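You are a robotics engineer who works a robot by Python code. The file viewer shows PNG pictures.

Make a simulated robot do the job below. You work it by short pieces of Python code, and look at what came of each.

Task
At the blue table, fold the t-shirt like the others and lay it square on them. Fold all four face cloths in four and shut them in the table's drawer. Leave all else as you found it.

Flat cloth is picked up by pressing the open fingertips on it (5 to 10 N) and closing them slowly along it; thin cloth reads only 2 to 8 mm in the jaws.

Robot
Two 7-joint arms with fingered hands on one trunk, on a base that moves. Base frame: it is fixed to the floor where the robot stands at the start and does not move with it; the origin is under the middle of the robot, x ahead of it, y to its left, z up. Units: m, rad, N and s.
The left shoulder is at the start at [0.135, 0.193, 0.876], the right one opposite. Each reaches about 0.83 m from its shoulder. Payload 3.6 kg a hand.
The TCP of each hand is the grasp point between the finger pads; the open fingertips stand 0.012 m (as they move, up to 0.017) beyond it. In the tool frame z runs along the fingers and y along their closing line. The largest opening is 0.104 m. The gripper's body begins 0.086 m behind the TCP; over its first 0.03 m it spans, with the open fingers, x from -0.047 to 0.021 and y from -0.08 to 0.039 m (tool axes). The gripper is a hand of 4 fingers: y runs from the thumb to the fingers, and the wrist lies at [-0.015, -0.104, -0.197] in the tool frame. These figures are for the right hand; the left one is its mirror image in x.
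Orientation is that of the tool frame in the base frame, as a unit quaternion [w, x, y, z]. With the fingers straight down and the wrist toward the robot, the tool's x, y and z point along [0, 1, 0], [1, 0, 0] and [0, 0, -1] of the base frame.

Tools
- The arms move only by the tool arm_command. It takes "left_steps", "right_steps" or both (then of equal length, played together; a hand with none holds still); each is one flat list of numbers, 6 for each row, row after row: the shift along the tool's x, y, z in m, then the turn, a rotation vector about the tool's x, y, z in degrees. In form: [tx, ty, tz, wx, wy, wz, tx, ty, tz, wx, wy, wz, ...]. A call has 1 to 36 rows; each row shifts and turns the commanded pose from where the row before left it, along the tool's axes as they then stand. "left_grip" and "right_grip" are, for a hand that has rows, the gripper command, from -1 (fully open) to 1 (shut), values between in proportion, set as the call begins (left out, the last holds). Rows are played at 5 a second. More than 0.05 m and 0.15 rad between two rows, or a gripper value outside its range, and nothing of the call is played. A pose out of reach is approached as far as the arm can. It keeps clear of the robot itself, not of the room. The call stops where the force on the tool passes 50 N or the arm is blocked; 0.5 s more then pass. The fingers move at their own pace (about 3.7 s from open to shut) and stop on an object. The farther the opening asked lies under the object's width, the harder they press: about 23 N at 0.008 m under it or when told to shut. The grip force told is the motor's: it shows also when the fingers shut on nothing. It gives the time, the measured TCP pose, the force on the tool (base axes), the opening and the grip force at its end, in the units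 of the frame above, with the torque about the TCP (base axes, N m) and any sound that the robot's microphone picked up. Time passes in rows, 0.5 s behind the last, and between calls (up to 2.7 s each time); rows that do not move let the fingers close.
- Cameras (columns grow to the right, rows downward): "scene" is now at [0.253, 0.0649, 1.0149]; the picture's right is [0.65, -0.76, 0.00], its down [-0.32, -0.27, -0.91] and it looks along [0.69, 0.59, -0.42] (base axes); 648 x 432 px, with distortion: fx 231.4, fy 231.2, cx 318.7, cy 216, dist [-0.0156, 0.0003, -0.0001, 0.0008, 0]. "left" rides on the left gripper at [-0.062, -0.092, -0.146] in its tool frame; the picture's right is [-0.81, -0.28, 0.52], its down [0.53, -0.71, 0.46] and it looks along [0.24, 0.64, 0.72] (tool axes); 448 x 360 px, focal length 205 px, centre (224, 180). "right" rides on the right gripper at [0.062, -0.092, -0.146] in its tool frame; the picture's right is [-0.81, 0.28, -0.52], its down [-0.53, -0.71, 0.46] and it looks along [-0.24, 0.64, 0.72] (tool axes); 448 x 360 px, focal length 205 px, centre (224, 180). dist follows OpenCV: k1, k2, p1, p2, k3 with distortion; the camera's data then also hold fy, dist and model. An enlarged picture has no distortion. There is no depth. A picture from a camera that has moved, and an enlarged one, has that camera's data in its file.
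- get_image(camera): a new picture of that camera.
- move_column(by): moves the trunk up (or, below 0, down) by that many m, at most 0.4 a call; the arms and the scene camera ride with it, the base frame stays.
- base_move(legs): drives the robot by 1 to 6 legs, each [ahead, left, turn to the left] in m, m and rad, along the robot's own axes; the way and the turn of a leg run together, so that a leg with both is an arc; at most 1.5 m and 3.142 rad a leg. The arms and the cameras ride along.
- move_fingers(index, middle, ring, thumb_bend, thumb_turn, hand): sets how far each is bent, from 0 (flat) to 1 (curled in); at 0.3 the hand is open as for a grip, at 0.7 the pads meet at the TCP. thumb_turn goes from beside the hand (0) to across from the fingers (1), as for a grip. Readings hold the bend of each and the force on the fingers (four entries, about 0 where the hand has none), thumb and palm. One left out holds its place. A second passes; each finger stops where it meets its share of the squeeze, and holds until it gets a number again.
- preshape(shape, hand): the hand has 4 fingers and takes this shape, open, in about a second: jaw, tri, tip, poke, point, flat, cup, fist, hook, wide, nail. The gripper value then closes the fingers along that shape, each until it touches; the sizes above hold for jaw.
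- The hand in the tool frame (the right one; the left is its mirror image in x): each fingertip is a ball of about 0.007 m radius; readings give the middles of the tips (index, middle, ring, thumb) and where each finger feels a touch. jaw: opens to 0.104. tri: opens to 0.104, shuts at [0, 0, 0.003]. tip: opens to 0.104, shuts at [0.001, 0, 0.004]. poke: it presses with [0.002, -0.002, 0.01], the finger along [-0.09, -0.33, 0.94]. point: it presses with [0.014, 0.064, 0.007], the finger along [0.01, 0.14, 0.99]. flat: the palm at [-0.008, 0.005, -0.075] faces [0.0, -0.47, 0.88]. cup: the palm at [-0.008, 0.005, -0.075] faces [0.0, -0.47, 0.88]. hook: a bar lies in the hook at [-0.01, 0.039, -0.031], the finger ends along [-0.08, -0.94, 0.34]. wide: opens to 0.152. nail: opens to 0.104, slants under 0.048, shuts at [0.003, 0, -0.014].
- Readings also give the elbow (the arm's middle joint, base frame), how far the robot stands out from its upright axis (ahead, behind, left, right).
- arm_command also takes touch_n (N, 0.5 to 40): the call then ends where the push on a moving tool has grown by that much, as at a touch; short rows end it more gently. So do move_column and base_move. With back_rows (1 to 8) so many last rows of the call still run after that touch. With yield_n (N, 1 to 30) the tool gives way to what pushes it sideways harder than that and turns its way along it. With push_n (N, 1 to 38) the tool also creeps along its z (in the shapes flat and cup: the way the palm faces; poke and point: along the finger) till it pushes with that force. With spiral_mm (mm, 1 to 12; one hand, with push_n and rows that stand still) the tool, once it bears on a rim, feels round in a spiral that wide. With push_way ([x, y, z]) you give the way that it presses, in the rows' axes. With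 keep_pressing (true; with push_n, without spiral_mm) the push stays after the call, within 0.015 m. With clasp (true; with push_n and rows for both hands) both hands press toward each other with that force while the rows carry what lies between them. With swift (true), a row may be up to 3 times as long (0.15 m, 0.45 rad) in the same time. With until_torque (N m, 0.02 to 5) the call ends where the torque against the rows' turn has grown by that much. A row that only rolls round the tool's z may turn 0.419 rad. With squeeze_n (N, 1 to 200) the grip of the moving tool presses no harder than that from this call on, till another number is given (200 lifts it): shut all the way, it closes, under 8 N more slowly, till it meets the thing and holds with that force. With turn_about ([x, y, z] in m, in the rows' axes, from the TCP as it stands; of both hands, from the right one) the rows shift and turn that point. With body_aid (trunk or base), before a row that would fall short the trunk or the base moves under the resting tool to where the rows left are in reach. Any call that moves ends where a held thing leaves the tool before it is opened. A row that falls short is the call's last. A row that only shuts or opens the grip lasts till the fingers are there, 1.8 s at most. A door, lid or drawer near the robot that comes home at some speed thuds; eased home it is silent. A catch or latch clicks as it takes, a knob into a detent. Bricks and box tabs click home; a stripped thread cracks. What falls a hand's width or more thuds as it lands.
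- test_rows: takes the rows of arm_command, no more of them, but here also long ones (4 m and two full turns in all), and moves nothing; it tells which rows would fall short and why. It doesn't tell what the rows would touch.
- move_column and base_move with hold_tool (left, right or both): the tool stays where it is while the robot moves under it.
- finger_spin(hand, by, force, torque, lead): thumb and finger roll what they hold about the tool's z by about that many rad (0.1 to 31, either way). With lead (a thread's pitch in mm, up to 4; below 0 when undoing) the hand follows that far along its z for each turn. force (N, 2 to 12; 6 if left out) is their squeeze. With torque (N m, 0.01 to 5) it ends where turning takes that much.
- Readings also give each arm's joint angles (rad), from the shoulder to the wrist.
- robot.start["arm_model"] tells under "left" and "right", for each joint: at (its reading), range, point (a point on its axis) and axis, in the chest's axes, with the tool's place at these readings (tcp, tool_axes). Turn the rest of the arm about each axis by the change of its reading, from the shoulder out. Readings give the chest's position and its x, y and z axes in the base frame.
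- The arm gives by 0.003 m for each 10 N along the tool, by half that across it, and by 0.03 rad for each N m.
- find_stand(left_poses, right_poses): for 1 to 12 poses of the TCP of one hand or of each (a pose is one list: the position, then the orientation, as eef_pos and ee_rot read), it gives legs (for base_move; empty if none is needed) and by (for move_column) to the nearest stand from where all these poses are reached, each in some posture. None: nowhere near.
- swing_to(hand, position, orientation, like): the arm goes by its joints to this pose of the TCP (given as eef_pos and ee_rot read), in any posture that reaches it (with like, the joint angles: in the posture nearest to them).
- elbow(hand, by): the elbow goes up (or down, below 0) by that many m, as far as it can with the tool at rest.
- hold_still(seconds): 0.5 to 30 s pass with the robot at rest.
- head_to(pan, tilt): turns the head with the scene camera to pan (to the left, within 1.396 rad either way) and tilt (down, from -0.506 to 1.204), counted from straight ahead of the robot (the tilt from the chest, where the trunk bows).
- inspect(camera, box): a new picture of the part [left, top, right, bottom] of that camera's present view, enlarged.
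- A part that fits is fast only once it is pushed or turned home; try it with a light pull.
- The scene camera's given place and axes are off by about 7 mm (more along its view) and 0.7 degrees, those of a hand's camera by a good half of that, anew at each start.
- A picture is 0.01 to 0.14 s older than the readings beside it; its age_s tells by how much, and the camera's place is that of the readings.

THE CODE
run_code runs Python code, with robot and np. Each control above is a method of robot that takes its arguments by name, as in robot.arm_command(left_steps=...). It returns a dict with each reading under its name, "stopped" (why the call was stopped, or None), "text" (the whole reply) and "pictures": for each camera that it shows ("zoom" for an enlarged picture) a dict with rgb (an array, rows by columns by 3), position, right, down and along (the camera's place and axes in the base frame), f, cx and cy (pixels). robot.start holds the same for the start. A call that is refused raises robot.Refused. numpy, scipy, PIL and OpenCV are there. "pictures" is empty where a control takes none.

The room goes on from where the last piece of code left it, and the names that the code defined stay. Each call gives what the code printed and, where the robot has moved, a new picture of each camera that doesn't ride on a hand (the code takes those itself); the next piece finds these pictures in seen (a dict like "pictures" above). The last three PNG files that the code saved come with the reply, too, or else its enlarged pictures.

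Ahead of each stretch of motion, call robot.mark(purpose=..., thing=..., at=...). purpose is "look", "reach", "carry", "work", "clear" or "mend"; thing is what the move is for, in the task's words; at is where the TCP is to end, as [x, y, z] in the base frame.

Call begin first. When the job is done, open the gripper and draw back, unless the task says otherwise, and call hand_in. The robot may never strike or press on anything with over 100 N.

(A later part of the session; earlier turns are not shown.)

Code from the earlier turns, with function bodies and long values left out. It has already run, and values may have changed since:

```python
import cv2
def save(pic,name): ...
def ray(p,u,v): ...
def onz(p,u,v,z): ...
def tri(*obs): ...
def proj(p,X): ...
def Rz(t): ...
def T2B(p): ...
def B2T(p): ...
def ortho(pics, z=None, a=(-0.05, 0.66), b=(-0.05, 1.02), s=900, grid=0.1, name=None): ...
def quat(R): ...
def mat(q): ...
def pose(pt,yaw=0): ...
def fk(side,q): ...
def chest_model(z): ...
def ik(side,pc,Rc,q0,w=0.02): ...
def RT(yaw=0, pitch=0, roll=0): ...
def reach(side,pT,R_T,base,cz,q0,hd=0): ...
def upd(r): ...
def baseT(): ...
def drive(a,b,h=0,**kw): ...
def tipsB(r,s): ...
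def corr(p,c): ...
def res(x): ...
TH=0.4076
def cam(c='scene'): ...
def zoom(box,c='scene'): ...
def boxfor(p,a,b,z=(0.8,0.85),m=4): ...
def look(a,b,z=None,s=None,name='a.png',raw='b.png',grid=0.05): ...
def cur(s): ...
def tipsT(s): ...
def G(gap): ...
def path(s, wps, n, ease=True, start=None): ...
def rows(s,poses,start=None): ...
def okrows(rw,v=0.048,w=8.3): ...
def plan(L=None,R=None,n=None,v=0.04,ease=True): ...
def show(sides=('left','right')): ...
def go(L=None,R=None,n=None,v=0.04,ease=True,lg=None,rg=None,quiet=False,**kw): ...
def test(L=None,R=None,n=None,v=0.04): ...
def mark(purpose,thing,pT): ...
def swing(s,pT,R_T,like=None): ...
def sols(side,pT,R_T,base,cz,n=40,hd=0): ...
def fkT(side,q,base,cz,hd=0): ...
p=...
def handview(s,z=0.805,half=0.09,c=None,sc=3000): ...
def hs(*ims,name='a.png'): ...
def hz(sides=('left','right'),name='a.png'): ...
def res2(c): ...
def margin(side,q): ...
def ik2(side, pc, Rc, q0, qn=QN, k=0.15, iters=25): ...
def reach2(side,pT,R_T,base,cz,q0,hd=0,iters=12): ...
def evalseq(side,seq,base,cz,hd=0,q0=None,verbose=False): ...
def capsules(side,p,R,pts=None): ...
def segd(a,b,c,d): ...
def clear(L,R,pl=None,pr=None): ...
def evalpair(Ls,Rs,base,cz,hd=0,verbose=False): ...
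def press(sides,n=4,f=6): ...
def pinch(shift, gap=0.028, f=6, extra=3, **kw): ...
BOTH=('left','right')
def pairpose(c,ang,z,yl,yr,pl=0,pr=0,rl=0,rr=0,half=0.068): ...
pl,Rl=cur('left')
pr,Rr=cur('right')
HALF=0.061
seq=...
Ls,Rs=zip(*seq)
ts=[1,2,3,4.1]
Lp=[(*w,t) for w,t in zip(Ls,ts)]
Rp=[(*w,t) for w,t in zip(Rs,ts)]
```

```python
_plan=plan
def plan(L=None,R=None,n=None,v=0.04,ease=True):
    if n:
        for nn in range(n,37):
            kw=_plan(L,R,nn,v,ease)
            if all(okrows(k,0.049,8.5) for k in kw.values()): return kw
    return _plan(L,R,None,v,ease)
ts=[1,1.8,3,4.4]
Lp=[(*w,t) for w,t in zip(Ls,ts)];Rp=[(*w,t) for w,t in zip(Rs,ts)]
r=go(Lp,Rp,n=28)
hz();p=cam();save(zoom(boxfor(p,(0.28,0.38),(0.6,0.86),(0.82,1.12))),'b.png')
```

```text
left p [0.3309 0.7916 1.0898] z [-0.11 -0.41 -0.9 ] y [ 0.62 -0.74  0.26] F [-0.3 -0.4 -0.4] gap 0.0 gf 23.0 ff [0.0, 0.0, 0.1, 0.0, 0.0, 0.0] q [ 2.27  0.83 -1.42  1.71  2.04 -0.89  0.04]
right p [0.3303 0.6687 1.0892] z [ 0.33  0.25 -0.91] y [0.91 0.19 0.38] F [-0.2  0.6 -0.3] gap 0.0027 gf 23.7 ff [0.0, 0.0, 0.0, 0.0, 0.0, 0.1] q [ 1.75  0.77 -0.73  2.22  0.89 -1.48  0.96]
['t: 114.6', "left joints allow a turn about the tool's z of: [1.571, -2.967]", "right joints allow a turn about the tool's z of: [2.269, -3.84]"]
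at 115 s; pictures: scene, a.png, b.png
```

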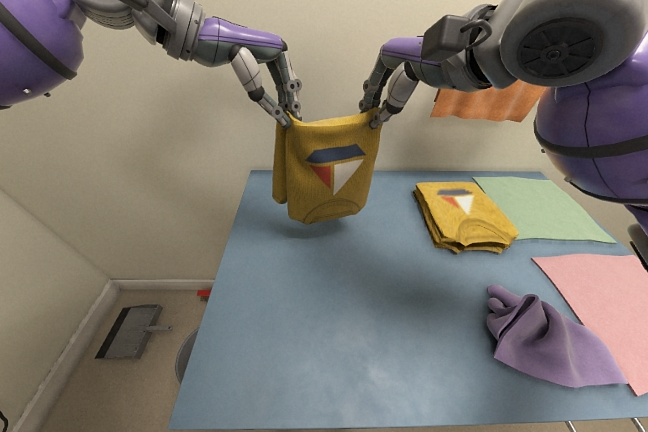

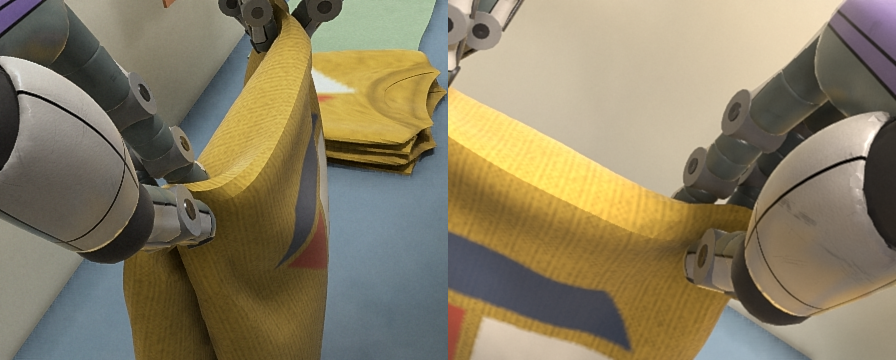

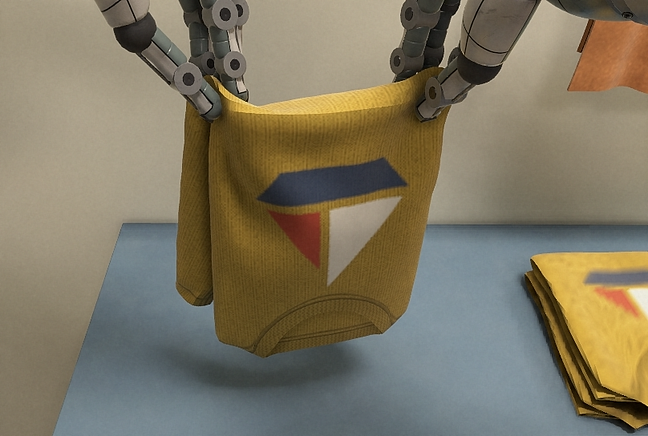

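```python
pL,pR=cam('left'),cam('right');zh=zoom(boxfor(p,(0.28,0.38),(0.6,0.86),(0.82,1.12)))
hs(cv2.resize(pL['rgb'],None,fx=1.4,fy=1.4),cv2.resize(pR['rgb'],None,fx=1.4,fy=1.4))
def ona(p,u,v,a):
    o,d=ray(p,u,v);o=B2T(o);d=Rz(TH).T@d;return o+d*(a-o[0])/d[0]
for nm,uv in dict(chestBL=(218,342),colL=(264,357),colR=(381,333),chestBR=(407,310),hemBL=(185,303),hemL=(186,130),chestL=(211,130),topR=(443,100)).items():
    print(nm,[ona(zh,*uv,a) for a in (0.31,0.33,0.35)])
```

```text
chestBL [array([0.31  , 0.8041, 0.8974]), array([0.33  , 0.8072, 0.8764]), array([0.35  , 0.8103, 0.8553])]
colL [array([0.31  , 0.7672, 0.879 ]), array([0.33  , 0.7679, 0.8568]), array([0.35  , 0.7687, 0.8346])]
colR [array([0.31  , 0.6725, 0.9075]), array([0.33  , 0.6674, 0.887 ]), array([0.35  , 0.6622, 0.8666])]
chestBR [array([0.31  , 0.6555, 0.9329]), array([0.33  , 0.6493, 0.914 ]), array([0.35  , 0.6432, 0.8951])]
hemBL [array([0.31  , 0.8257, 0.9405]), array([0.33  , 0.8302, 0.9221]), array([0.35  , 0.8346, 0.9037])]
hemL [array([0.31  , 0.8087, 1.0779]), array([0.33  , 0.8121, 1.068 ]), array([0.35  , 0.8155, 1.0582])]
chestL [array([0.31  , 0.7941, 1.0779]), array([0.33  , 0.7966, 1.0681]), array([0.35  , 0.7991, 1.0583])]
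topR [array([0.31  , 0.6612, 1.0965]), array([0.33  , 0.6554, 1.0878]), array([0.35  , 0.6495, 1.0792])]
at 116 s; pictures: a.png
```

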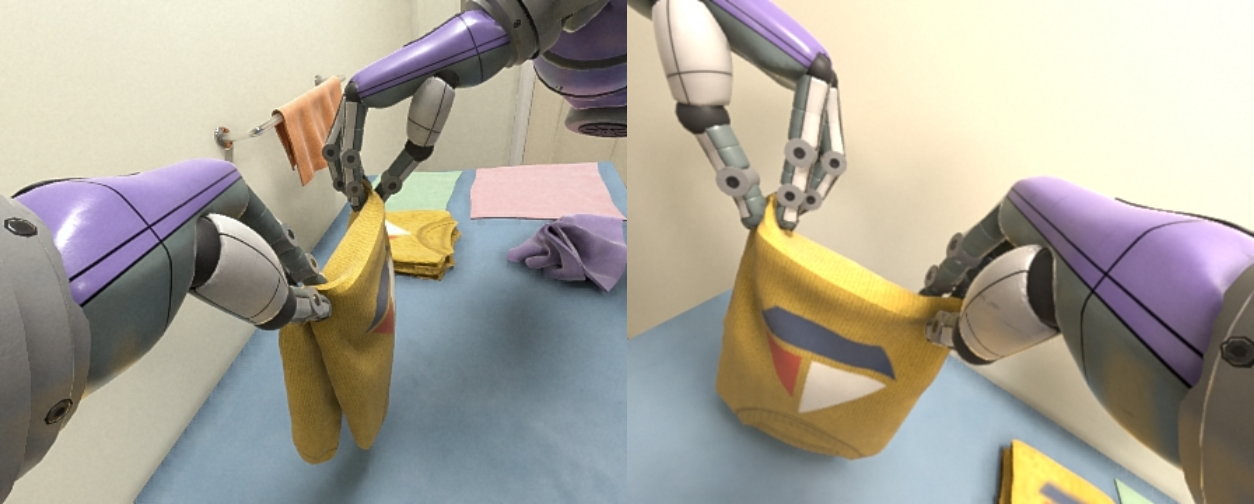

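```python
zr2=zoom([40,220,240,360],'right');zl2_=zoom([170,230,320,350],'left')
hs(zr2['rgb'],zl2_['rgb'])
for nm,o in dict(colL=[(zh,264,357),(pR,93,306)],colR=[(zh,381,333),(pR,160,327)],chestBL=[(zh,218,342),(pR,66,286),(pL,255,319)],chestBR=[(zh,405,315),(pR,190,317)],hemBL=[(zh,185,303),(pL,214,330)],
   blueL=[(zh,257,200),(pR,97,224)],blueR=[(zh,409,185),(pR,192,270)],tip=[(zh,328,287),(pR,124,294)]).items():
    x_,e=tri(*o);print(nm,B2T(x_),e)
```

```text
colL [0.3295 0.7628 0.853 ] [0.006, 0.006]
colR [0.3437 0.6635 0.8729] [0.0004, 0.0004]
chestBL [0.3308 0.8029 0.8719] [0.0053, 0.0109, 0.0085]
chestBR [0.3928 0.6294 0.8474] [0.0014, 0.0014]
hemBL [0.3897 0.8398 0.8702] [0.0039, 0.0039]
blueL [0.3088 0.7674 1.0301] [0.0016, 0.0016]
blueR [0.3173 0.6699 1.0376] [0.0001, 0.0001]
tip [0.3104 0.7177 0.9557] [0.0005, 0.0005]
at 116 s; pictures: a.png
```

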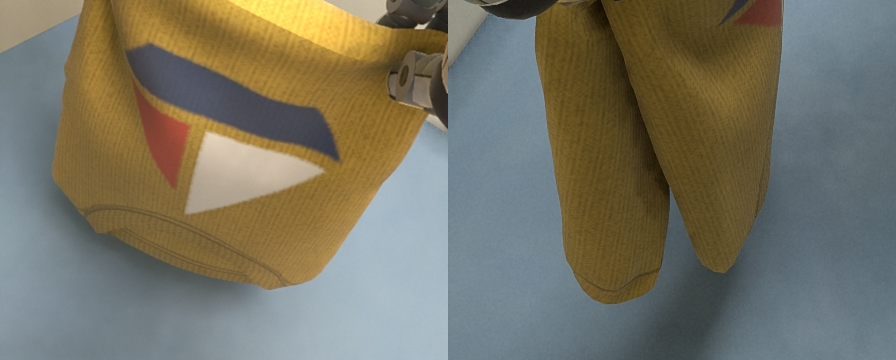

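```python
lay=[pairpose((0.245,0.363),-90,1.085,-48,12,10,12,-15,8,HALF),pairpose((0.285,0.364),-90,1.04,-45,12,8,12,-12,6,HALF),pairpose((0.36,0.369),-90,0.975,-42,12,5,8,-8,4,HALF),pairpose((0.44,0.375),-90,0.905,-40,12,2,4,-4,2,HALF),pairpose((0.497,0.379),-90,0.864,-38,12,0,0,0,0,HALF+0.002),pairpose((0.53,0.379),-90,0.875,-38,12,10,10,0,0,HALF+0.004)]
for base in [(-0.2,0.39),(-0.22,0.39),(-0.22,0.35),(-0.21,0.33),(-0.24,0.35)]:
    print(base,evalpair(*zip(*lay),base,1.134))
```

```text
(-0.2, 0.39) (0.4, 0.1, [0.063, 0.062, 0.062, 0.055, 0.037, 0.06])
(-0.22, 0.39) (0.43, 0.17, [0.063, 0.062, 0.062, 0.055, 0.037, 0.06])
(-0.22, 0.35) (0.45, 0.2, [0.063, 0.062, 0.062, 0.055, 0.037, 0.06])
(-0.21, 0.33) (0.45, 0.19, [0.063, 0.062, 0.062, 0.055, 0.037, 0.06])
(-0.24, 0.35) (0.16, 0.26, [0.063, 0.062, 0.062, 0.055, 0.037, 0.06])
at 116 s; pictures: none, as the robot has not moved
```

```python
r=drive(-0.225,0.375);show()
Lp=[lay[0][0]];Rp=[lay[0][1]]
test(Lp,Rp,n=8)
r=go(Lp,Rp,n=8)
p=cam();zh=zoom(boxfor(p,(0.22,0.4),(0.24,0.52),(0.80,1.1)));save(zh,'b.png')
hs(cam('left')['rgb'],cam('right')['rgb'])
```

```text
base [-0.2262  0.3745 -0.0016]
left p [0.307  0.4039 1.0898] z [-0.11 -0.41 -0.91] y [ 0.62 -0.74  0.26] F [-0.  -0.9 -0.3] gap 0.0 gf 22.7 ff [0.0, 0.0, 0.0, 0.0, 0.1, 0.0] q [ 2.27  0.83 -1.42  1.71  2.04 -0.89  0.04]
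right p [0.3066 0.2813 1.0893] z [ 0.33  0.25 -0.91] y [0.91 0.19 0.38] F [-0.4  0.5 -0.3] gap 0.0027 gf 22.7 ff [0.0, 0.0, 0.0, 0.1, 0.1, 0.0] q [ 1.75  0.77 -0.73  2.22  0.89 -1.48  0.96]
['t: 119.4']
every row is in reach
left fingertips at the last pose, as now bent (base frame): [[0.819, 0.672, 1.083], [0.825, 0.687, 1.08], [0.827, 0.705, 1.078], [0.806, 0.682, 1.08]]
right fingertips at the last pose, as now bent (base frame): [[0.864, 0.581, 1.084], [0.881, 0.569, 1.082], [0.884, 0.55, 1.081], [0.859, 0.563, 1.081]]
left p [0.2451 0.4247 1.0843] z [-0.08 -0.3  -0.95] y [ 0.66 -0.73  0.17] F [ 0.2 -1.  -0.3] gap 0.0 gf 22.8 ff [0.0, 0.0, 0.0, 0.0, 0.0, 0.0] q [ 2.37  0.96 -1.46  2.    1.87 -0.94  0.31]
right p [0.2456 0.3032 1.0843] z [ 0.17  0.18 -0.97] y [0.96 0.21 0.2 ] F [-0.4  0.7 -0.1] gap 0.0027 gf 23.3 ff [0.0, 0.0, 0.1, 0.0, 0.0, 0.0] q [ 1.87  0.68 -0.76  2.3   1.05 -1.77  1.11]
['t: 121.5', "left joints allow a turn about the tool's z of: [2.793, -3.316]", "right joints allow a turn about the tool's z of: [2.094, -3.84]"]
at 122 s; pictures: scene, b.png, a.png
```

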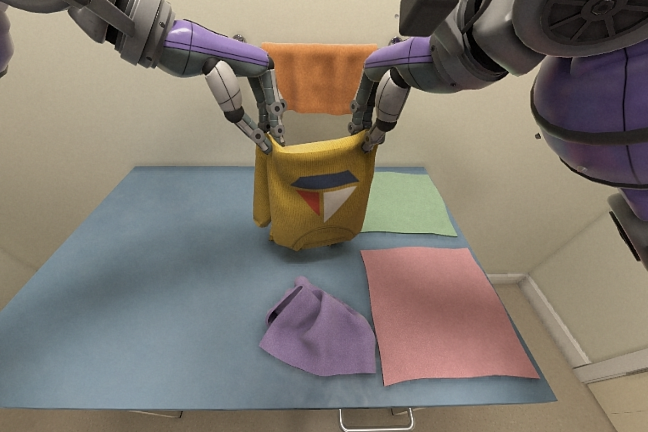

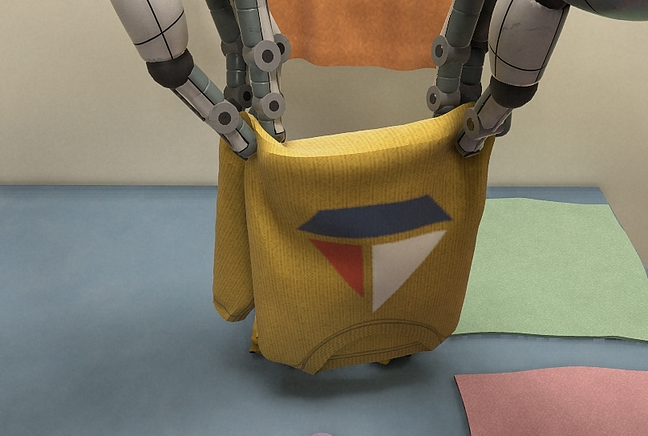

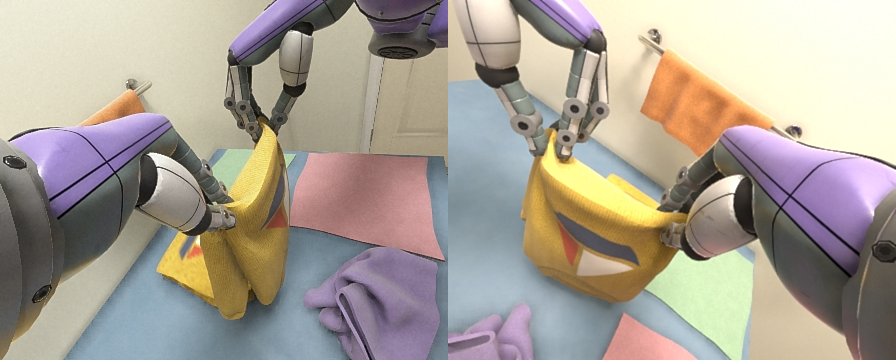

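```python
lay2=[pairpose((0.282,0.365),-90,1.04,-45,12,8,12,-12,6,0.063),pairpose((0.358,0.371),-90,0.975,-42,12,5,8,-8,4,0.065),pairpose((0.438,0.378),-90,0.908,-40,12,2,4,-4,2,0.066),pairpose((0.490,0.382),-90,0.868,-38,12,0,0,0,0,0.067)]
Lp,Rp=[list(x) for x in zip(*lay2)]
Lp=[(*w,t) for w,t in zip(Lp,[0.6,1.6,2.65,3.3])];Rp=[(*w,t) for w,t in zip(Rp,[0.6,1.6,2.65,3.3])]
test(Lp,Rp,n=22)
r=go(Lp,Rp,n=22)
hz();zz=look((0.22,0.58),(0.22,0.56),z=0.85,name='c.png')
```

```text
every row is in reach
left fingertips at the last pose, as now bent (base frame): [[1.036, 0.794, 0.864], [1.039, 0.81, 0.866], [1.038, 0.828, 0.869], [1.021, 0.801, 0.865]]
right fingertips at the last pose, as now bent (base frame): [[1.084, 0.689, 0.865], [1.101, 0.676, 0.865], [1.104, 0.657, 0.868], [1.08, 0.67, 0.867]]
left p [0.4899 0.4478 0.8695] z [ 0.   -0.01 -1.  ] y [ 0.79 -0.61  0.01] F [-1.  -4.1  0.9] gap 0.0 gf 23.0 ff [0.1, 0.0, 0.0, 0.0, 0.1, 0.1] q [ 2.04  0.35 -1.63  0.87  1.69 -0.82 -0.19]
right p [0.4895 0.3165 0.8692] z [ 0.  0. -1.] y [0.98 0.21 0.  ] F [-0.4  4.2  0.5] gap 0.0029 gf 22.5 ff [0.0, 0.0, 0.1, 0.0, 0.1, 0.0] q [ 1.78  0.24 -1.06  1.02  0.78 -1.15  0.48]
['t: 127.2', "left joints allow a turn about the tool's z of: [0.349, -1.571]", "right joints allow a turn about the tool's z of: [1.047, -0.698]"]
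at 127 s; pictures: scene, a.png, c.png, b.png
```

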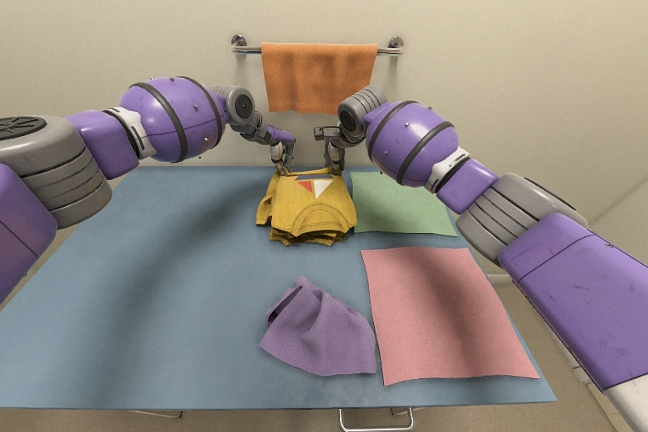

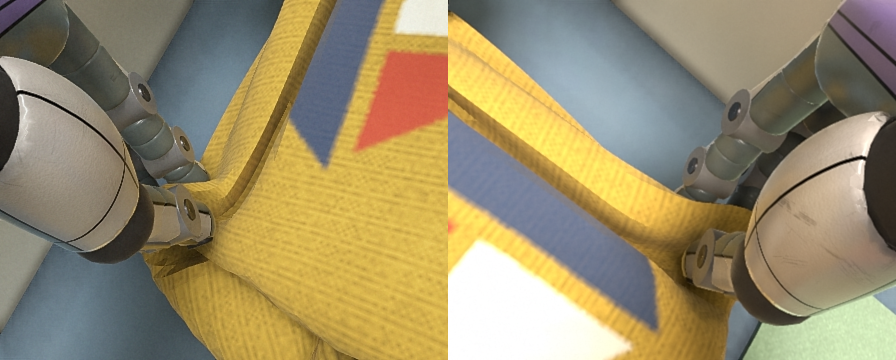

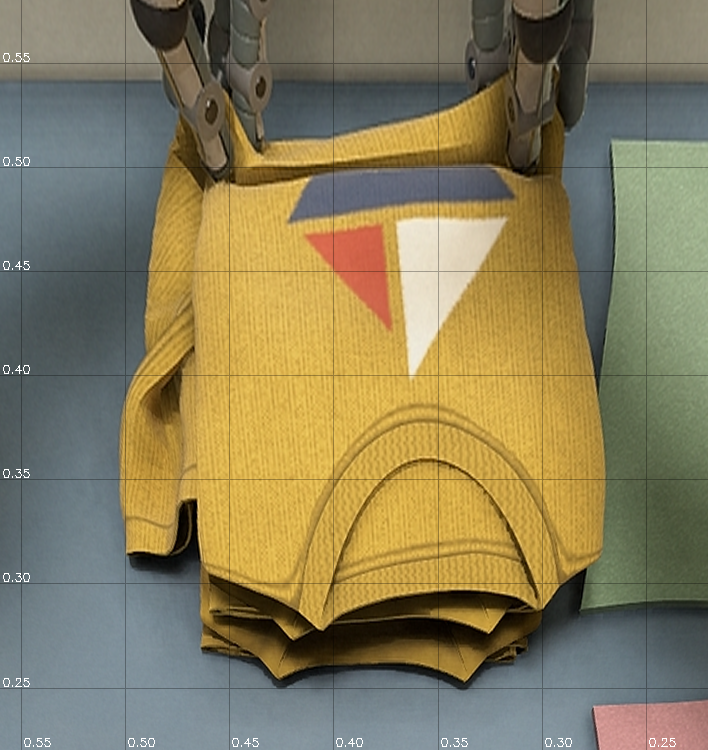

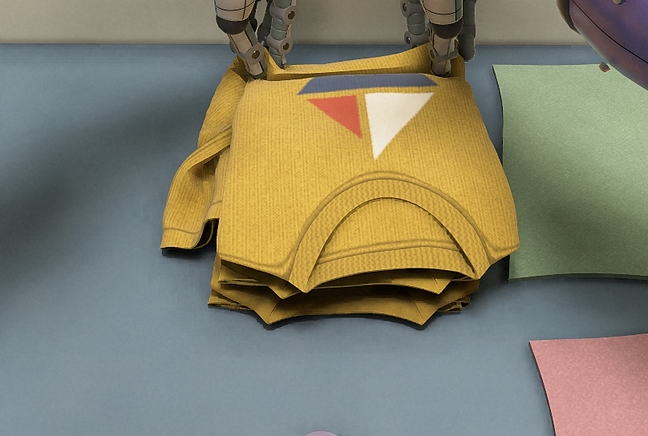

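```python
mark('mend','the folded t-shirt',[0.49,0.38,0.868])
seq=[pairpose((0.425,0.378),-87,0.945,-37,15,3,6,-4,2,0.064),pairpose((0.395,0.372),-81,0.975,-32,20,4,10,-6,3,0.064),pairpose((0.44,0.376),-81,0.91,-31,20,2,8,-4,2,0.064),pairpose((0.486,0.379),-81,0.868,-30,20,0,6,0,0,0.0645)]
Lp,Rp=[[(*w,t) for w,t in zip(x,[1,1.8,2.8,3.7])] for x in zip(*seq)]
test(Lp,Rp,n=20)
r=go(Lp,Rp,n=20)
hz();zz=look((0.22,0.58),(0.20,0.54),z=0.85,name='c.png')
```

```text
every row is in reach
left fingertips at the last pose, as now bent (base frame): [[1.026, 0.784, 0.863], [1.027, 0.801, 0.865], [1.023, 0.818, 0.868], [1.011, 0.79, 0.864]]
right fingertips at the last pose, as now bent (base frame): [[1.089, 0.69, 0.865], [1.108, 0.68, 0.865], [1.113, 0.662, 0.867], [1.087, 0.672, 0.864]]
left p [0.4758 0.4424 0.8689] z [ 0.  0. -1.] y [ 0.87 -0.5  -0.  ] F [-0.2 -3.3  1.5] gap 0.0 gf 23.2 ff [0.1, 0.0, 0.0, 0.0, 0.0, 0.0] q [ 2.09  0.4  -1.74  1.07  1.5  -0.78  0.21]
right p [0.4958 0.3145 0.8688] z [ 0.1   0.04 -0.99] y [0.93 0.34 0.11] F [-1.6  3.2  1.3] gap 0.0027 gf 23.2 ff [0.0, 0.0, 0.0, 0.0, 0.0, 0.0] q [ 1.73  0.31 -1.05  1.09  0.83 -1.01  0.34]
['t: 131.7', "left joints allow a turn about the tool's z of: [0.524, -1.571]", "right joints allow a turn about the tool's z of: [1.396, -0.698]"]
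at 132 s; pictures: scene, a.png, c.png, b.png
```

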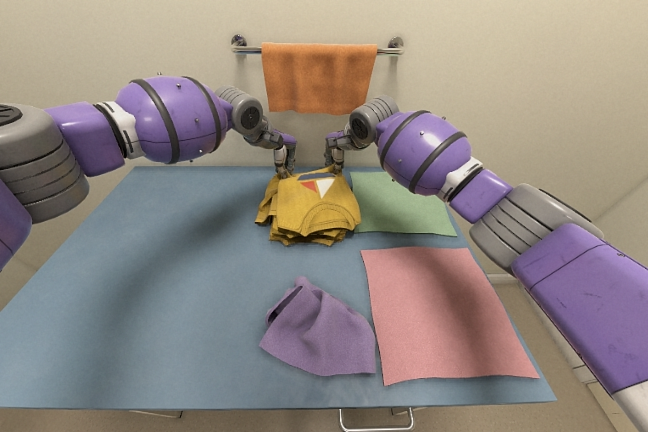

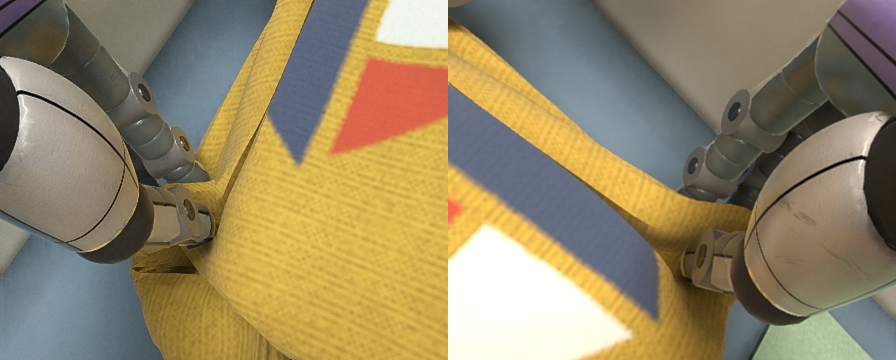

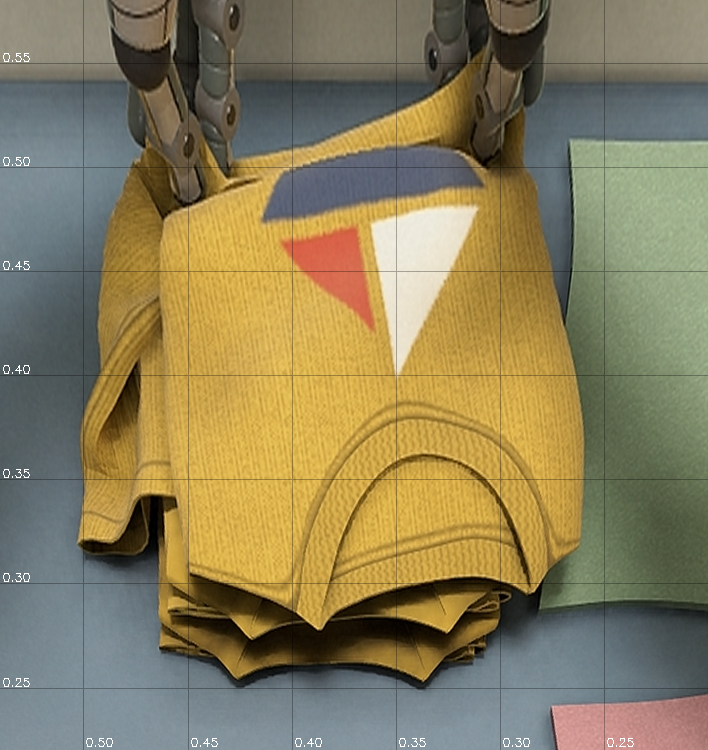

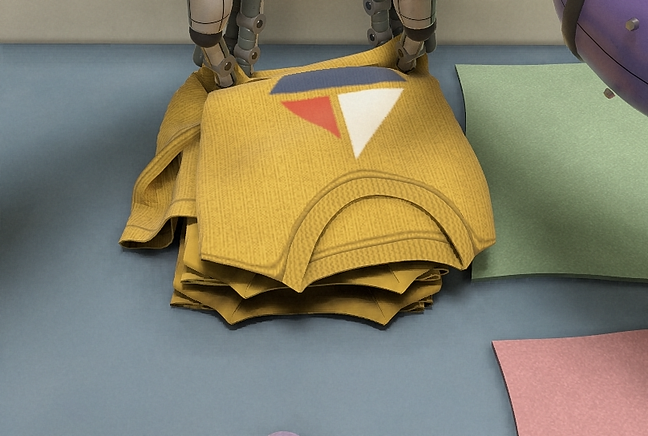

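```python
seq=[pairpose((0.486,0.383),-88,0.89,-36,14,0,3,0,0,0.064),pairpose((0.493,0.385),-92,0.869,-38,12,0,0,0,0,0.064)]
Lp,Rp=[[(*w,t) for w,t in zip(x,[1,2])] for x in zip(*seq)]
r=go(Lp,Rp,n=8)
pl,Rl=cur('left');pr,Rr=cur('right')
mark('clear','the folded t-shirt',[0.53,0.385,0.88])
Lp=[(pl+[0.012,-0.006,0.002],RT(-38,5),1),(pl+[0.040,-0.008,0.006],RT(-38,14),2)]
Rp=[(pr+[0.014,0.002,0.002],RT(12,5),1),(pr+[0.042,0.002,0.006],RT(12,14),2)]
test(Lp,Rp,n=10)
r=go(Lp,Rp,n=10,ease=False,lg=G(0.035),rg=G(0.035))
hz();zz=look((0.22,0.58),(0.20,0.54),z=0.855,name='c.png')
```

```text
left p [0.4956 0.4495 0.8684] z [-0. -0. -1.] y [ 0.79 -0.61  0.  ] F [-0.4 -2.8  1.3] gap 0.0 gf 23.4 ff [0.0, 0.0, 0.0, 0.0, 0.0, 0.1] q [ 2.03  0.32 -1.6   0.81  1.69 -0.84 -0.23]
right p [0.4917 0.3212 0.8692] z [ 0.  0. -1.] y [0.98 0.21 0.  ] F [0.4 2.5 1.3] gap 0.0029 gf 23.0 ff [0.1, 0.1, 0.0, 0.0, 0.1, 0.0] q [ 1.78  0.23 -1.06  1.01  0.77 -1.14  0.48]
['t: 136.4', "left joints allow a turn about the tool's z of: [0.175, -1.571]", "right joints allow a turn about the tool's z of: [1.047, -0.698]"]
every row is in reach
left fingertips at the last pose, as now bent (base frame): [[1.081, 0.805, 0.871], [1.084, 0.822, 0.873], [1.082, 0.84, 0.874], [1.067, 0.813, 0.868]]
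right fingertips at the last pose, as now bent (base frame): [[1.122, 0.713, 0.872], [1.139, 0.7, 0.873], [1.141, 0.681, 0.874], [1.117, 0.695, 0.87]]
left p [0.5363 0.443  0.874 ] z [ 0.19 -0.15 -0.97] y [ 0.76 -0.6   0.24] F [ 0.3  0.1 -0.3] gap 0.0361 gf 0.0 ff [0.0, 0.0, 0.1, 0.0, 0.0, 0.1] q [ 1.94  0.32 -1.49  0.73  1.78 -0.62 -0.44]
right p [0.5341 0.3219 0.8735] z [ 0.23  0.05 -0.97] y [0.95 0.2  0.23] F [-0.8  0.2  0.2] gap 0.0364 gf 0.0 ff [0.0, 0.1, 0.1, 0.1, 0.0, 0.1] q [ 1.73  0.23 -1.05  0.99  0.62 -0.9   0.53]
['t: 139.8', "left joints allow a turn about the tool's z of: [0.0, 0.0]", "right joints allow a turn about the tool's z of: [1.047, -0.698]"]
at 140 s; pictures: scene, a.png, c.png, b.png
```

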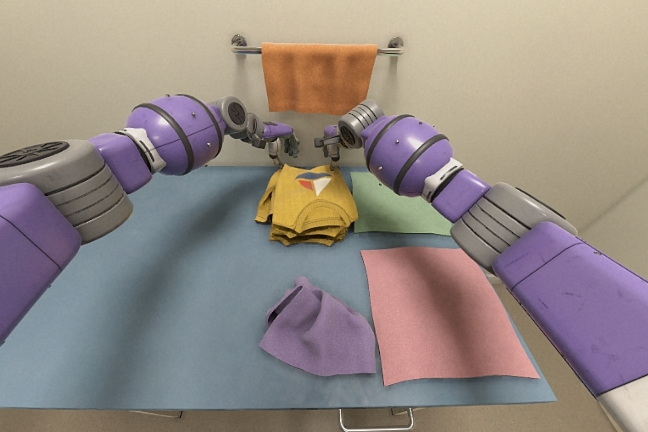

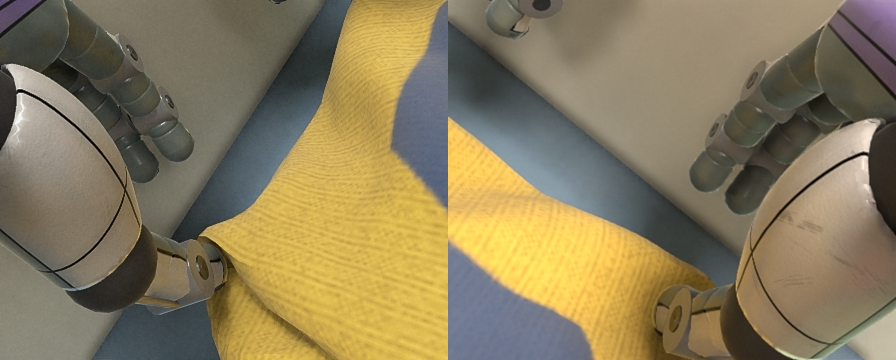

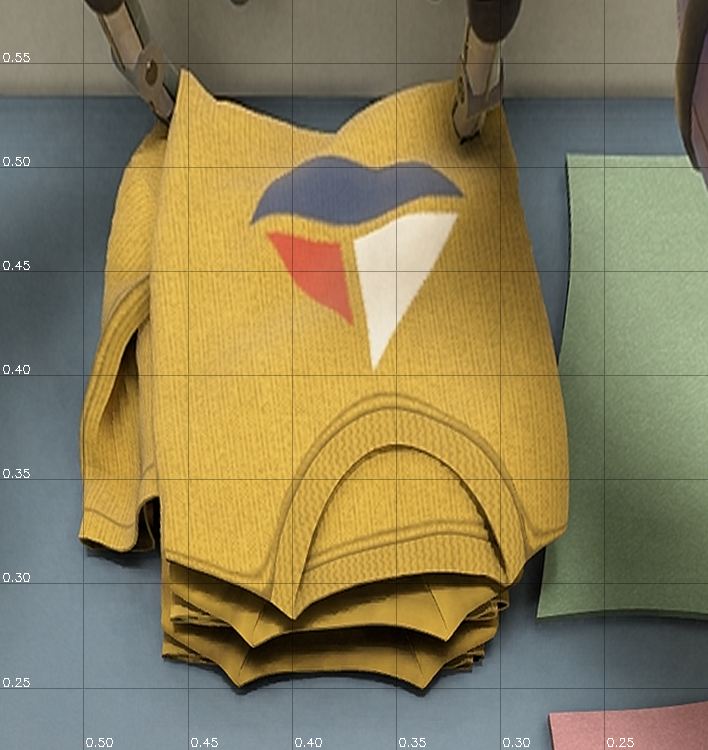

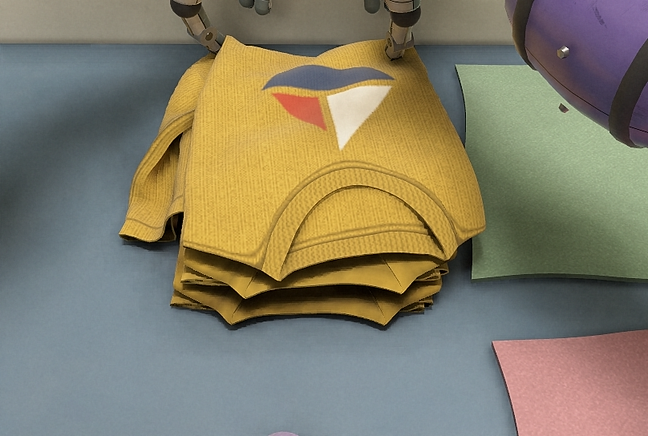

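```python
mark('mend','the folded t-shirt',[0.35,0.53,0.90])
pl,Rl=cur('left');pr,Rr=cur('right')
Lp=[(pl+[-0.008,0.025,0.015],RT(-42,14)),([0.45,0.53,0.92],RT(-55,18)),([0.35,0.55,0.895],RT(-65,20))]
Rp=[(pr+[-0.003,0.0,0.028],RT(12,14)),([0.44,0.33,0.93],RT(25,14)),([0.29,0.35,0.93],RT(35,20))]
test(Lp,Rp,n=14)
r=go(Lp,Rp,n=14,lg=G(0.03),rg=G(0.03))
pL,pR=cam('left'),cam('right')
zl_=zoom(boxfor(pL,(0.28,0.53),(0.40,0.52),(0.8,0.88)),'left');zr_=zoom(boxfor(pR,(0.28,0.5),(0.27,0.5),(0.8,0.88)),'right')
hs(cv2.resize(zl_['rgb'],None,fx=1.4,fy=1.4),cv2.resize(zr_['rgb'],None,fx=1.4,fy=1.4));hs(pL['rgb'],pR['rgb'],name='b.png')
zz=look((0.22,0.58),(0.20,0.54),z=0.855,name='c.png',raw=None)
```

```text
every row is in reach
left fingertips at the last pose, as now bent (base frame): [[0.876, 0.816, 0.9], [0.887, 0.829, 0.9], [0.897, 0.841, 0.904], [0.844, 0.852, 0.884]]
right fingertips at the last pose, as now bent (base frame): [[0.893, 0.654, 0.934], [0.908, 0.645, 0.934], [0.921, 0.635, 0.938], [0.873, 0.609, 0.918]]
left p [0.3493 0.5492 0.8953] z [ 0.15 -0.3  -0.94] y [ 0.4  -0.85  0.34] F [0.4 0.1 0. ] gap 0.0305 gf 0.0 ff [0.0, 0.0, 0.0, 0.0, 0.0, 0.0] q [ 1.72  1.03 -1.25  1.56  2.12 -0.8  -0.95]
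right p [0.2894 0.3482 0.9294] z [ 0.29  0.2  -0.94] y [0.76 0.54 0.35] F [-0.4  0.1 -0.1] gap 0.0306 gf 0.0 ff [0.0, 0.0, 0.0, 0.0, 0.1, 0.1] q [ 1.5   0.75 -1.02  2.22  0.63 -1.11  0.72]
['t: 143.0', "left joints allow a turn about the tool's z of: [2.269, -0.349]", "right joints allow a turn about the tool's z of: [1.047, -3.665]"]
at 144 s; pictures: scene, a.png, b.png, c.png
```

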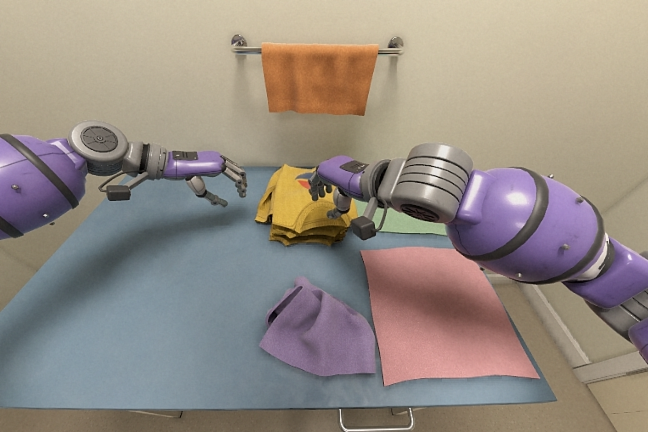

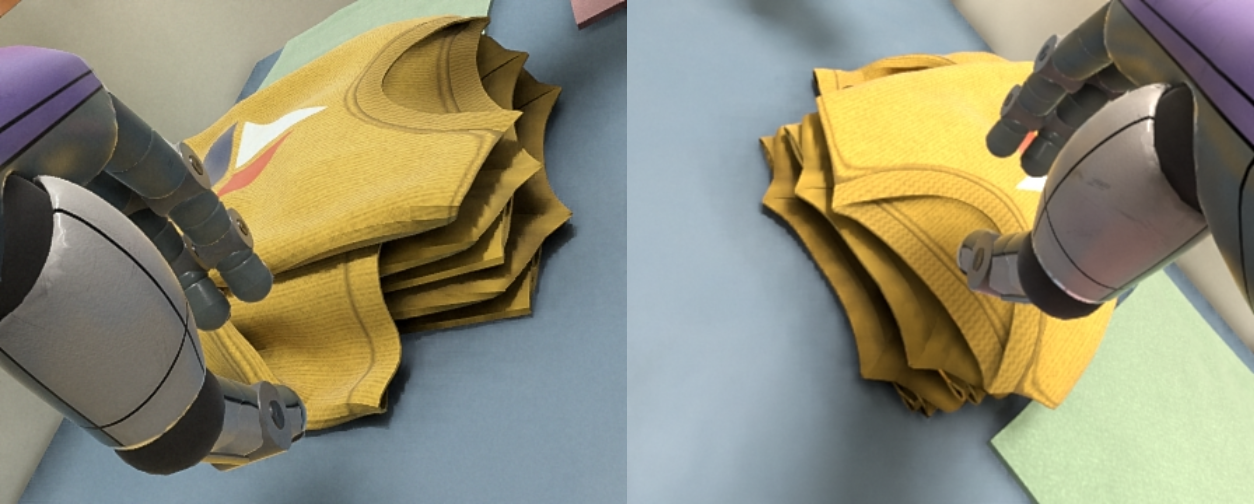

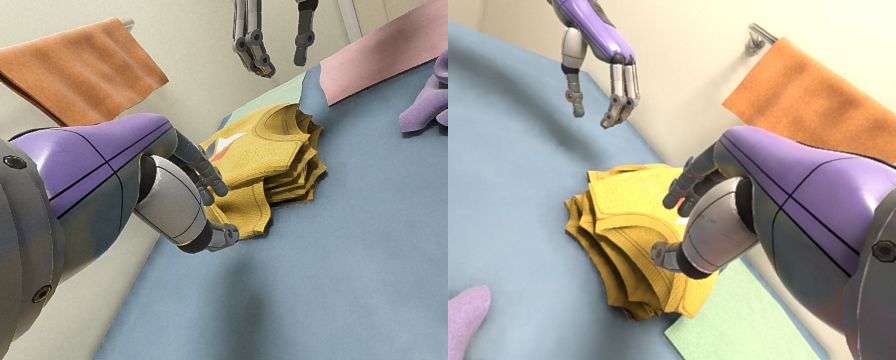

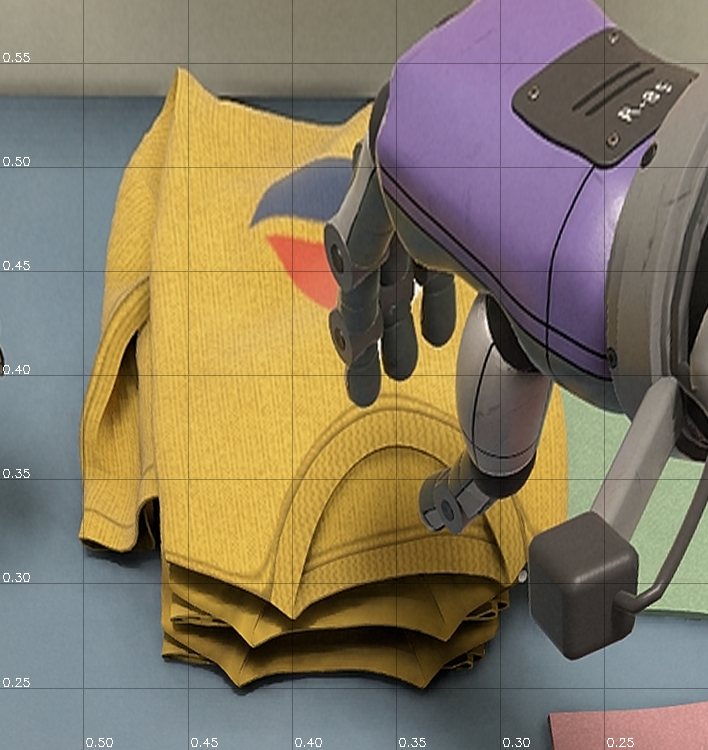

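```python
p=cam();zs_=zoom(boxfor(p,(0.26,0.53),(0.38,0.54),(0.8,0.88)));save(zs_,'a.png');print(zs_['rgb'].shape)
zr2=zoom([115,150,215,230],'right');zl3=zoom([170,160,290,256],'left');hs(cv2.resize(zl3['rgb'],None,fx=1.4,fy=1.4),cv2.resize(zr2['rgb'],None,fx=1.4,fy=1.4),name='b.png')
```

```text
(436, 648, 3)
at 144 s; pictures: a.png, b.png
```

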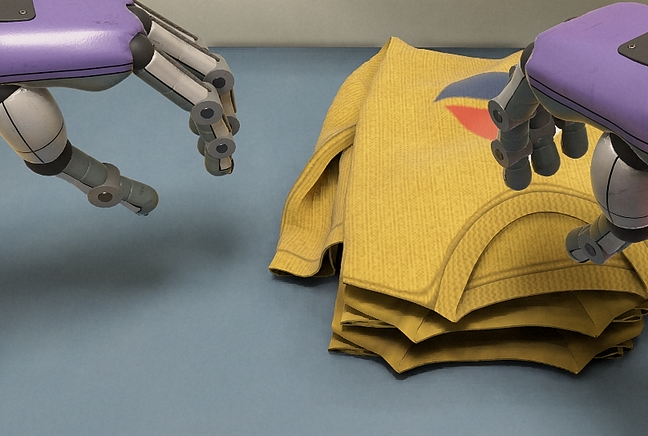

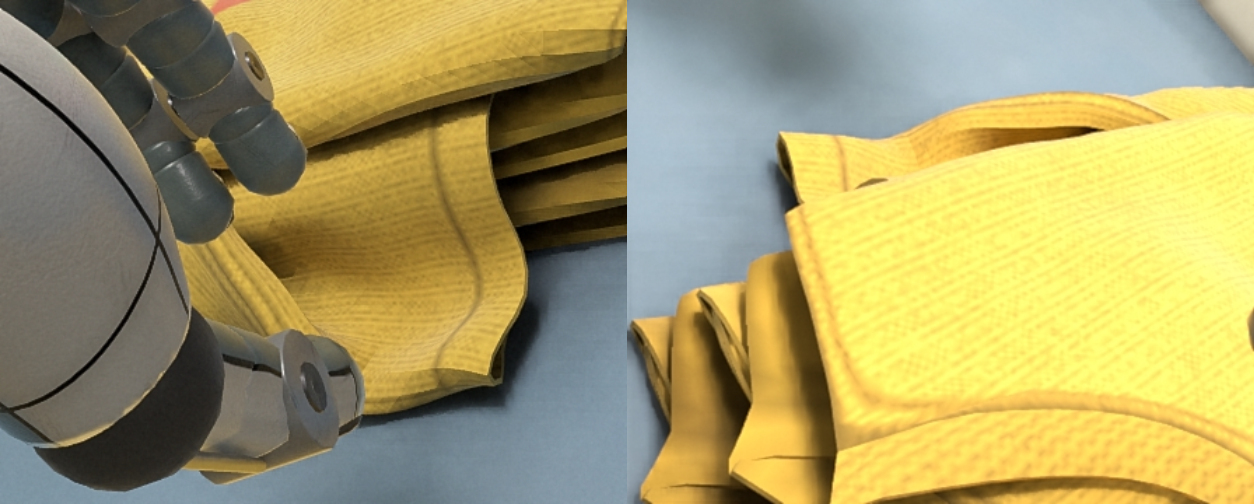

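```python
f=lambda u,v:(u/1.4,v/1.4);g=lambda u,v:((u-627)/1.4,v/1.4)
for nm,o in dict(flapC=[(zs_,269,269),(zl3,*f(501,383)),(zr2,*g(778,132))],shoulder=[(zs_,344,281),(zl_,*f(457,221)),(zr2,*g(787,213))],colL=[(zs_,455,322),(zl_,*f(522,112)),(zr_,*g(833,207))],
  hemAtStack=[(zs_,343,243),(zl3,*f(490,100))],hemLow=[(zs_,312,275),(zl3,*f(524,300))],stackCorner=[(zs_,328,349),(zl_,*f(532,314)),(zr2,*g(631,320))],foldL=[(zs_,392,37),(zl_,*f(160,160))]).items():
    x_,e=tri(*o);print(nm,B2T(x_),e)
```

```text
flapC [0.3565 0.5159 0.8152] [0.0014, 0.0003, 0.0014]
shoulder [0.3131 0.4616 0.8519] [0.0018, 0.0013, 0.0027]
colL [0.2885 0.3996 0.8481] [0.0005, 0.0023, 0.0024]
hemAtStack [0.3456 0.4644 0.852 ] [0.0015, 0.0015]
hemLow [0.3568 0.49   0.8108] [0.0001, 0.0001]
stackCorner [0.3022 0.474  0.8065] [0.0011, 0.0013, 0.0024]
foldL [0.4345 0.4369 0.9221] [0.0053, 0.0053]
at 144 s; pictures: none, as the robot has not moved
```

```python
mark('mend','the t-shirt top half',[0.37,0.38,0.955])
Rp=[([0.318,0.415,0.905],RT(72,8)),([0.328,0.432,0.872],RT(85,0))]
test(None,Rp,n=10)
r=go(None,Rp,n=10,rg=G(0.026))
press(['right'],7,5)
pinch({'right':-0.6},gap=0.026,f=5)
pr,Rr=cur('right')
r=go(None,[(pr+[0.008,-0.008,0.05],RT(85,10))],n=5)
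p=cam();save(zoom(boxfor(p,(0.26,0.53),(0.30,0.54),(0.8,0.92))),'b.png');hs(zoom([150,110,370,286],'left')['rgb'],zoom([118,130,298,275],'right')['rgb'])
```

```text
every row is in reach
right fingertips at the last pose, as now bent (base frame): [[0.875, 0.74, 0.868], [0.891, 0.746, 0.868], [0.907, 0.752, 0.871], [0.895, 0.7, 0.869]]
right p [0.3276 0.4328 0.8718] z [-0. -0. -1.] y [ 0.09  1.   -0.  ] F [-0.1  0.   0.1] gap 0.0255 gf 0.0 ff [0.0, 0.0, 0.1, 0.0, 0.0, 0.0] q [ 1.78  0.3  -1.2   1.33  1.53 -1.2  -0.58]
['t: 146.3', "right joints allow a turn about the tool's z of: [3.142, -0.873]"]
right p [0.3283 0.4322 0.8583] z [-0. -0. -1.] y [ 0.09  1.   -0.  ] F [ 0.5 -0.1  2.4] gap 0.0255 gf 0.1 ff [0.0, 0.0, 0.0, 0.1, 0.0, 0.1] q [ 1.75  0.3  -1.2   1.32  1.52 -1.18 -0.6 ]
['t: 148.1', "right joints allow a turn about the tool's z of: [3.142, -0.873]"]
right p [0.3278 0.4247 0.8577] z [ 0.  0. -1.] y [0.09 1.   0.  ] F [1.6 1.6 4.2] gap 0.0 gf 23.2 ff [0.0, 0.0, 0.1, 0.0, 0.0, 0.0] q [ 1.74  0.32 -1.2   1.34  1.52 -1.18 -0.61]
['t: 150.4', "right joints allow a turn about the tool's z of: [3.142, -0.873]"]
right p [0.3356 0.417  0.9055] z [ 0.01  0.17 -0.99] y [0.09 0.98 0.17] F [-0.5  0.3 -0.2] gap 0.0 gf 3.7 ff [0.0, 0.0, 0.1, 0.0, 0.1, 0.0] q [ 1.72  0.38 -1.07  1.38  1.63 -1.16 -0.68]
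['t: 152.8', "right joints allow a turn about the tool's z of: [3.491, -1.047]"]
at 153 s; pictures: scene, b.png, a.png
```

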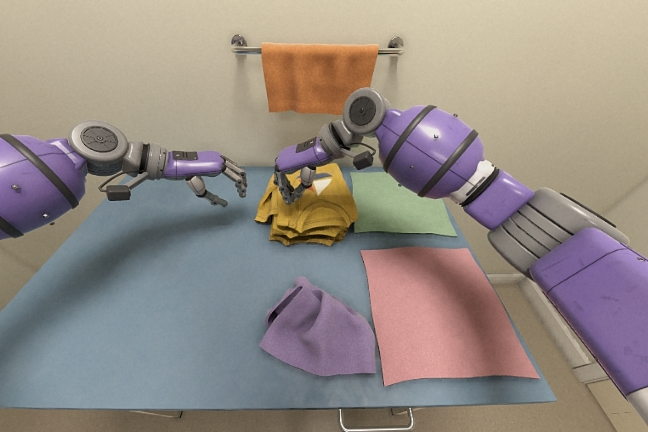

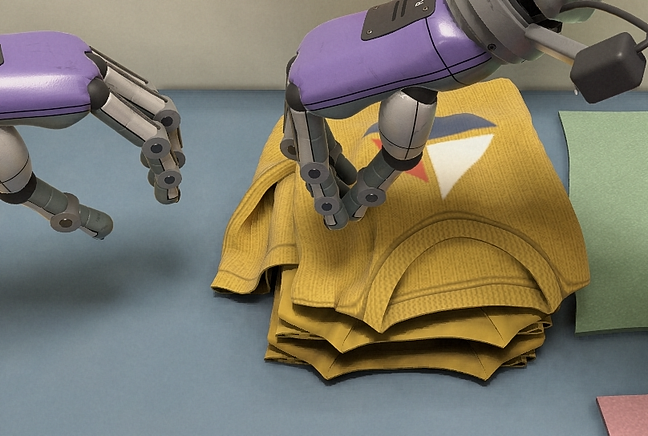

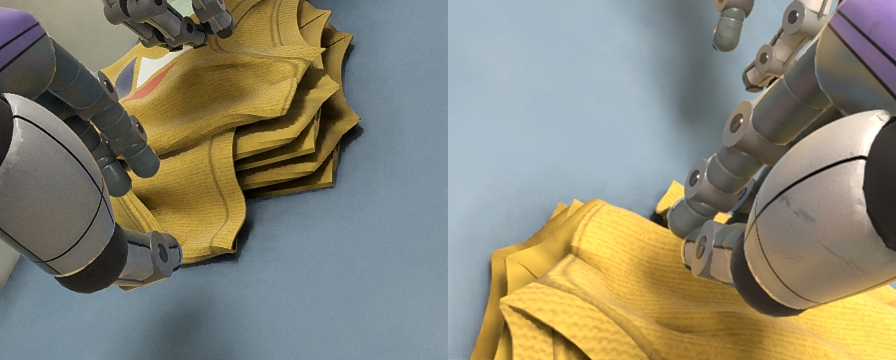

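```python
r=go(None,[([0.329,0.427,0.89],RT(85,2)),([0.328,0.429,0.866],RT(85,0))],n=8,rg=G(0.04),quiet=True)
press(['right'],8,7)
z0=zoom([118,130,298,275],'right')
pinch({'right':-0.6},gap=0.04,f=7)
z1_=zoom([118,130,298,275],'right')
pr,Rr=cur('right')
r=go(None,[(pr+[0.006,-0.004,0.045],RT(85,8))],n=5)
p=cam();save(zoom(boxfor(p,(0.26,0.53),(0.30,0.54),(0.8,0.92))),'b.png');hs(z0['rgb'],z1_['rgb'],zoom([118,130,298,275],'right')['rgb'])
```

```text
right p [0.3277 0.4294 0.8553] z [-0.   -0.01 -1.  ] y [ 0.09  1.   -0.01] F [-0.1  0.   7.2] gap 0.0388 gf 0.0 ff [0.1, 0.0, 0.1, 0.0, 0.0, 0.0] q [ 1.73  0.3  -1.18  1.32  1.5  -1.19 -0.61]
['t: 156.6', "right joints allow a turn about the tool's z of: [3.142, -0.873]"]
right p [0.3264 0.4183 0.854 ] z [-0.  0. -1.] y [0.09 1.   0.  ] F [0.1 0.6 5.7] gap 0.0 gf 23.4 ff [0.1, 0.2, 0.1, 0.0, 0.0, 0.1] q [ 1.72  0.33 -1.17  1.35  1.5  -1.19 -0.62]
['t: 159.3', "right joints allow a turn about the tool's z of: [3.142, -0.873]"]
right p [0.3329 0.413  0.896 ] z [ 0.01  0.14 -0.99] y [0.08 0.99 0.14] F [-0.3  0.  -0.6] gap 0.0 gf 23.5 ff [0.0, 0.1, 0.0, 0.0, 0.0, 0.0] q [ 1.71  0.38 -1.06  1.39  1.6  -1.18 -0.67]
['t: 160.7', "right joints allow a turn about the tool's z of: [3.491, -1.047]"]
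at 161 s; pictures: scene, b.png, a.png
```

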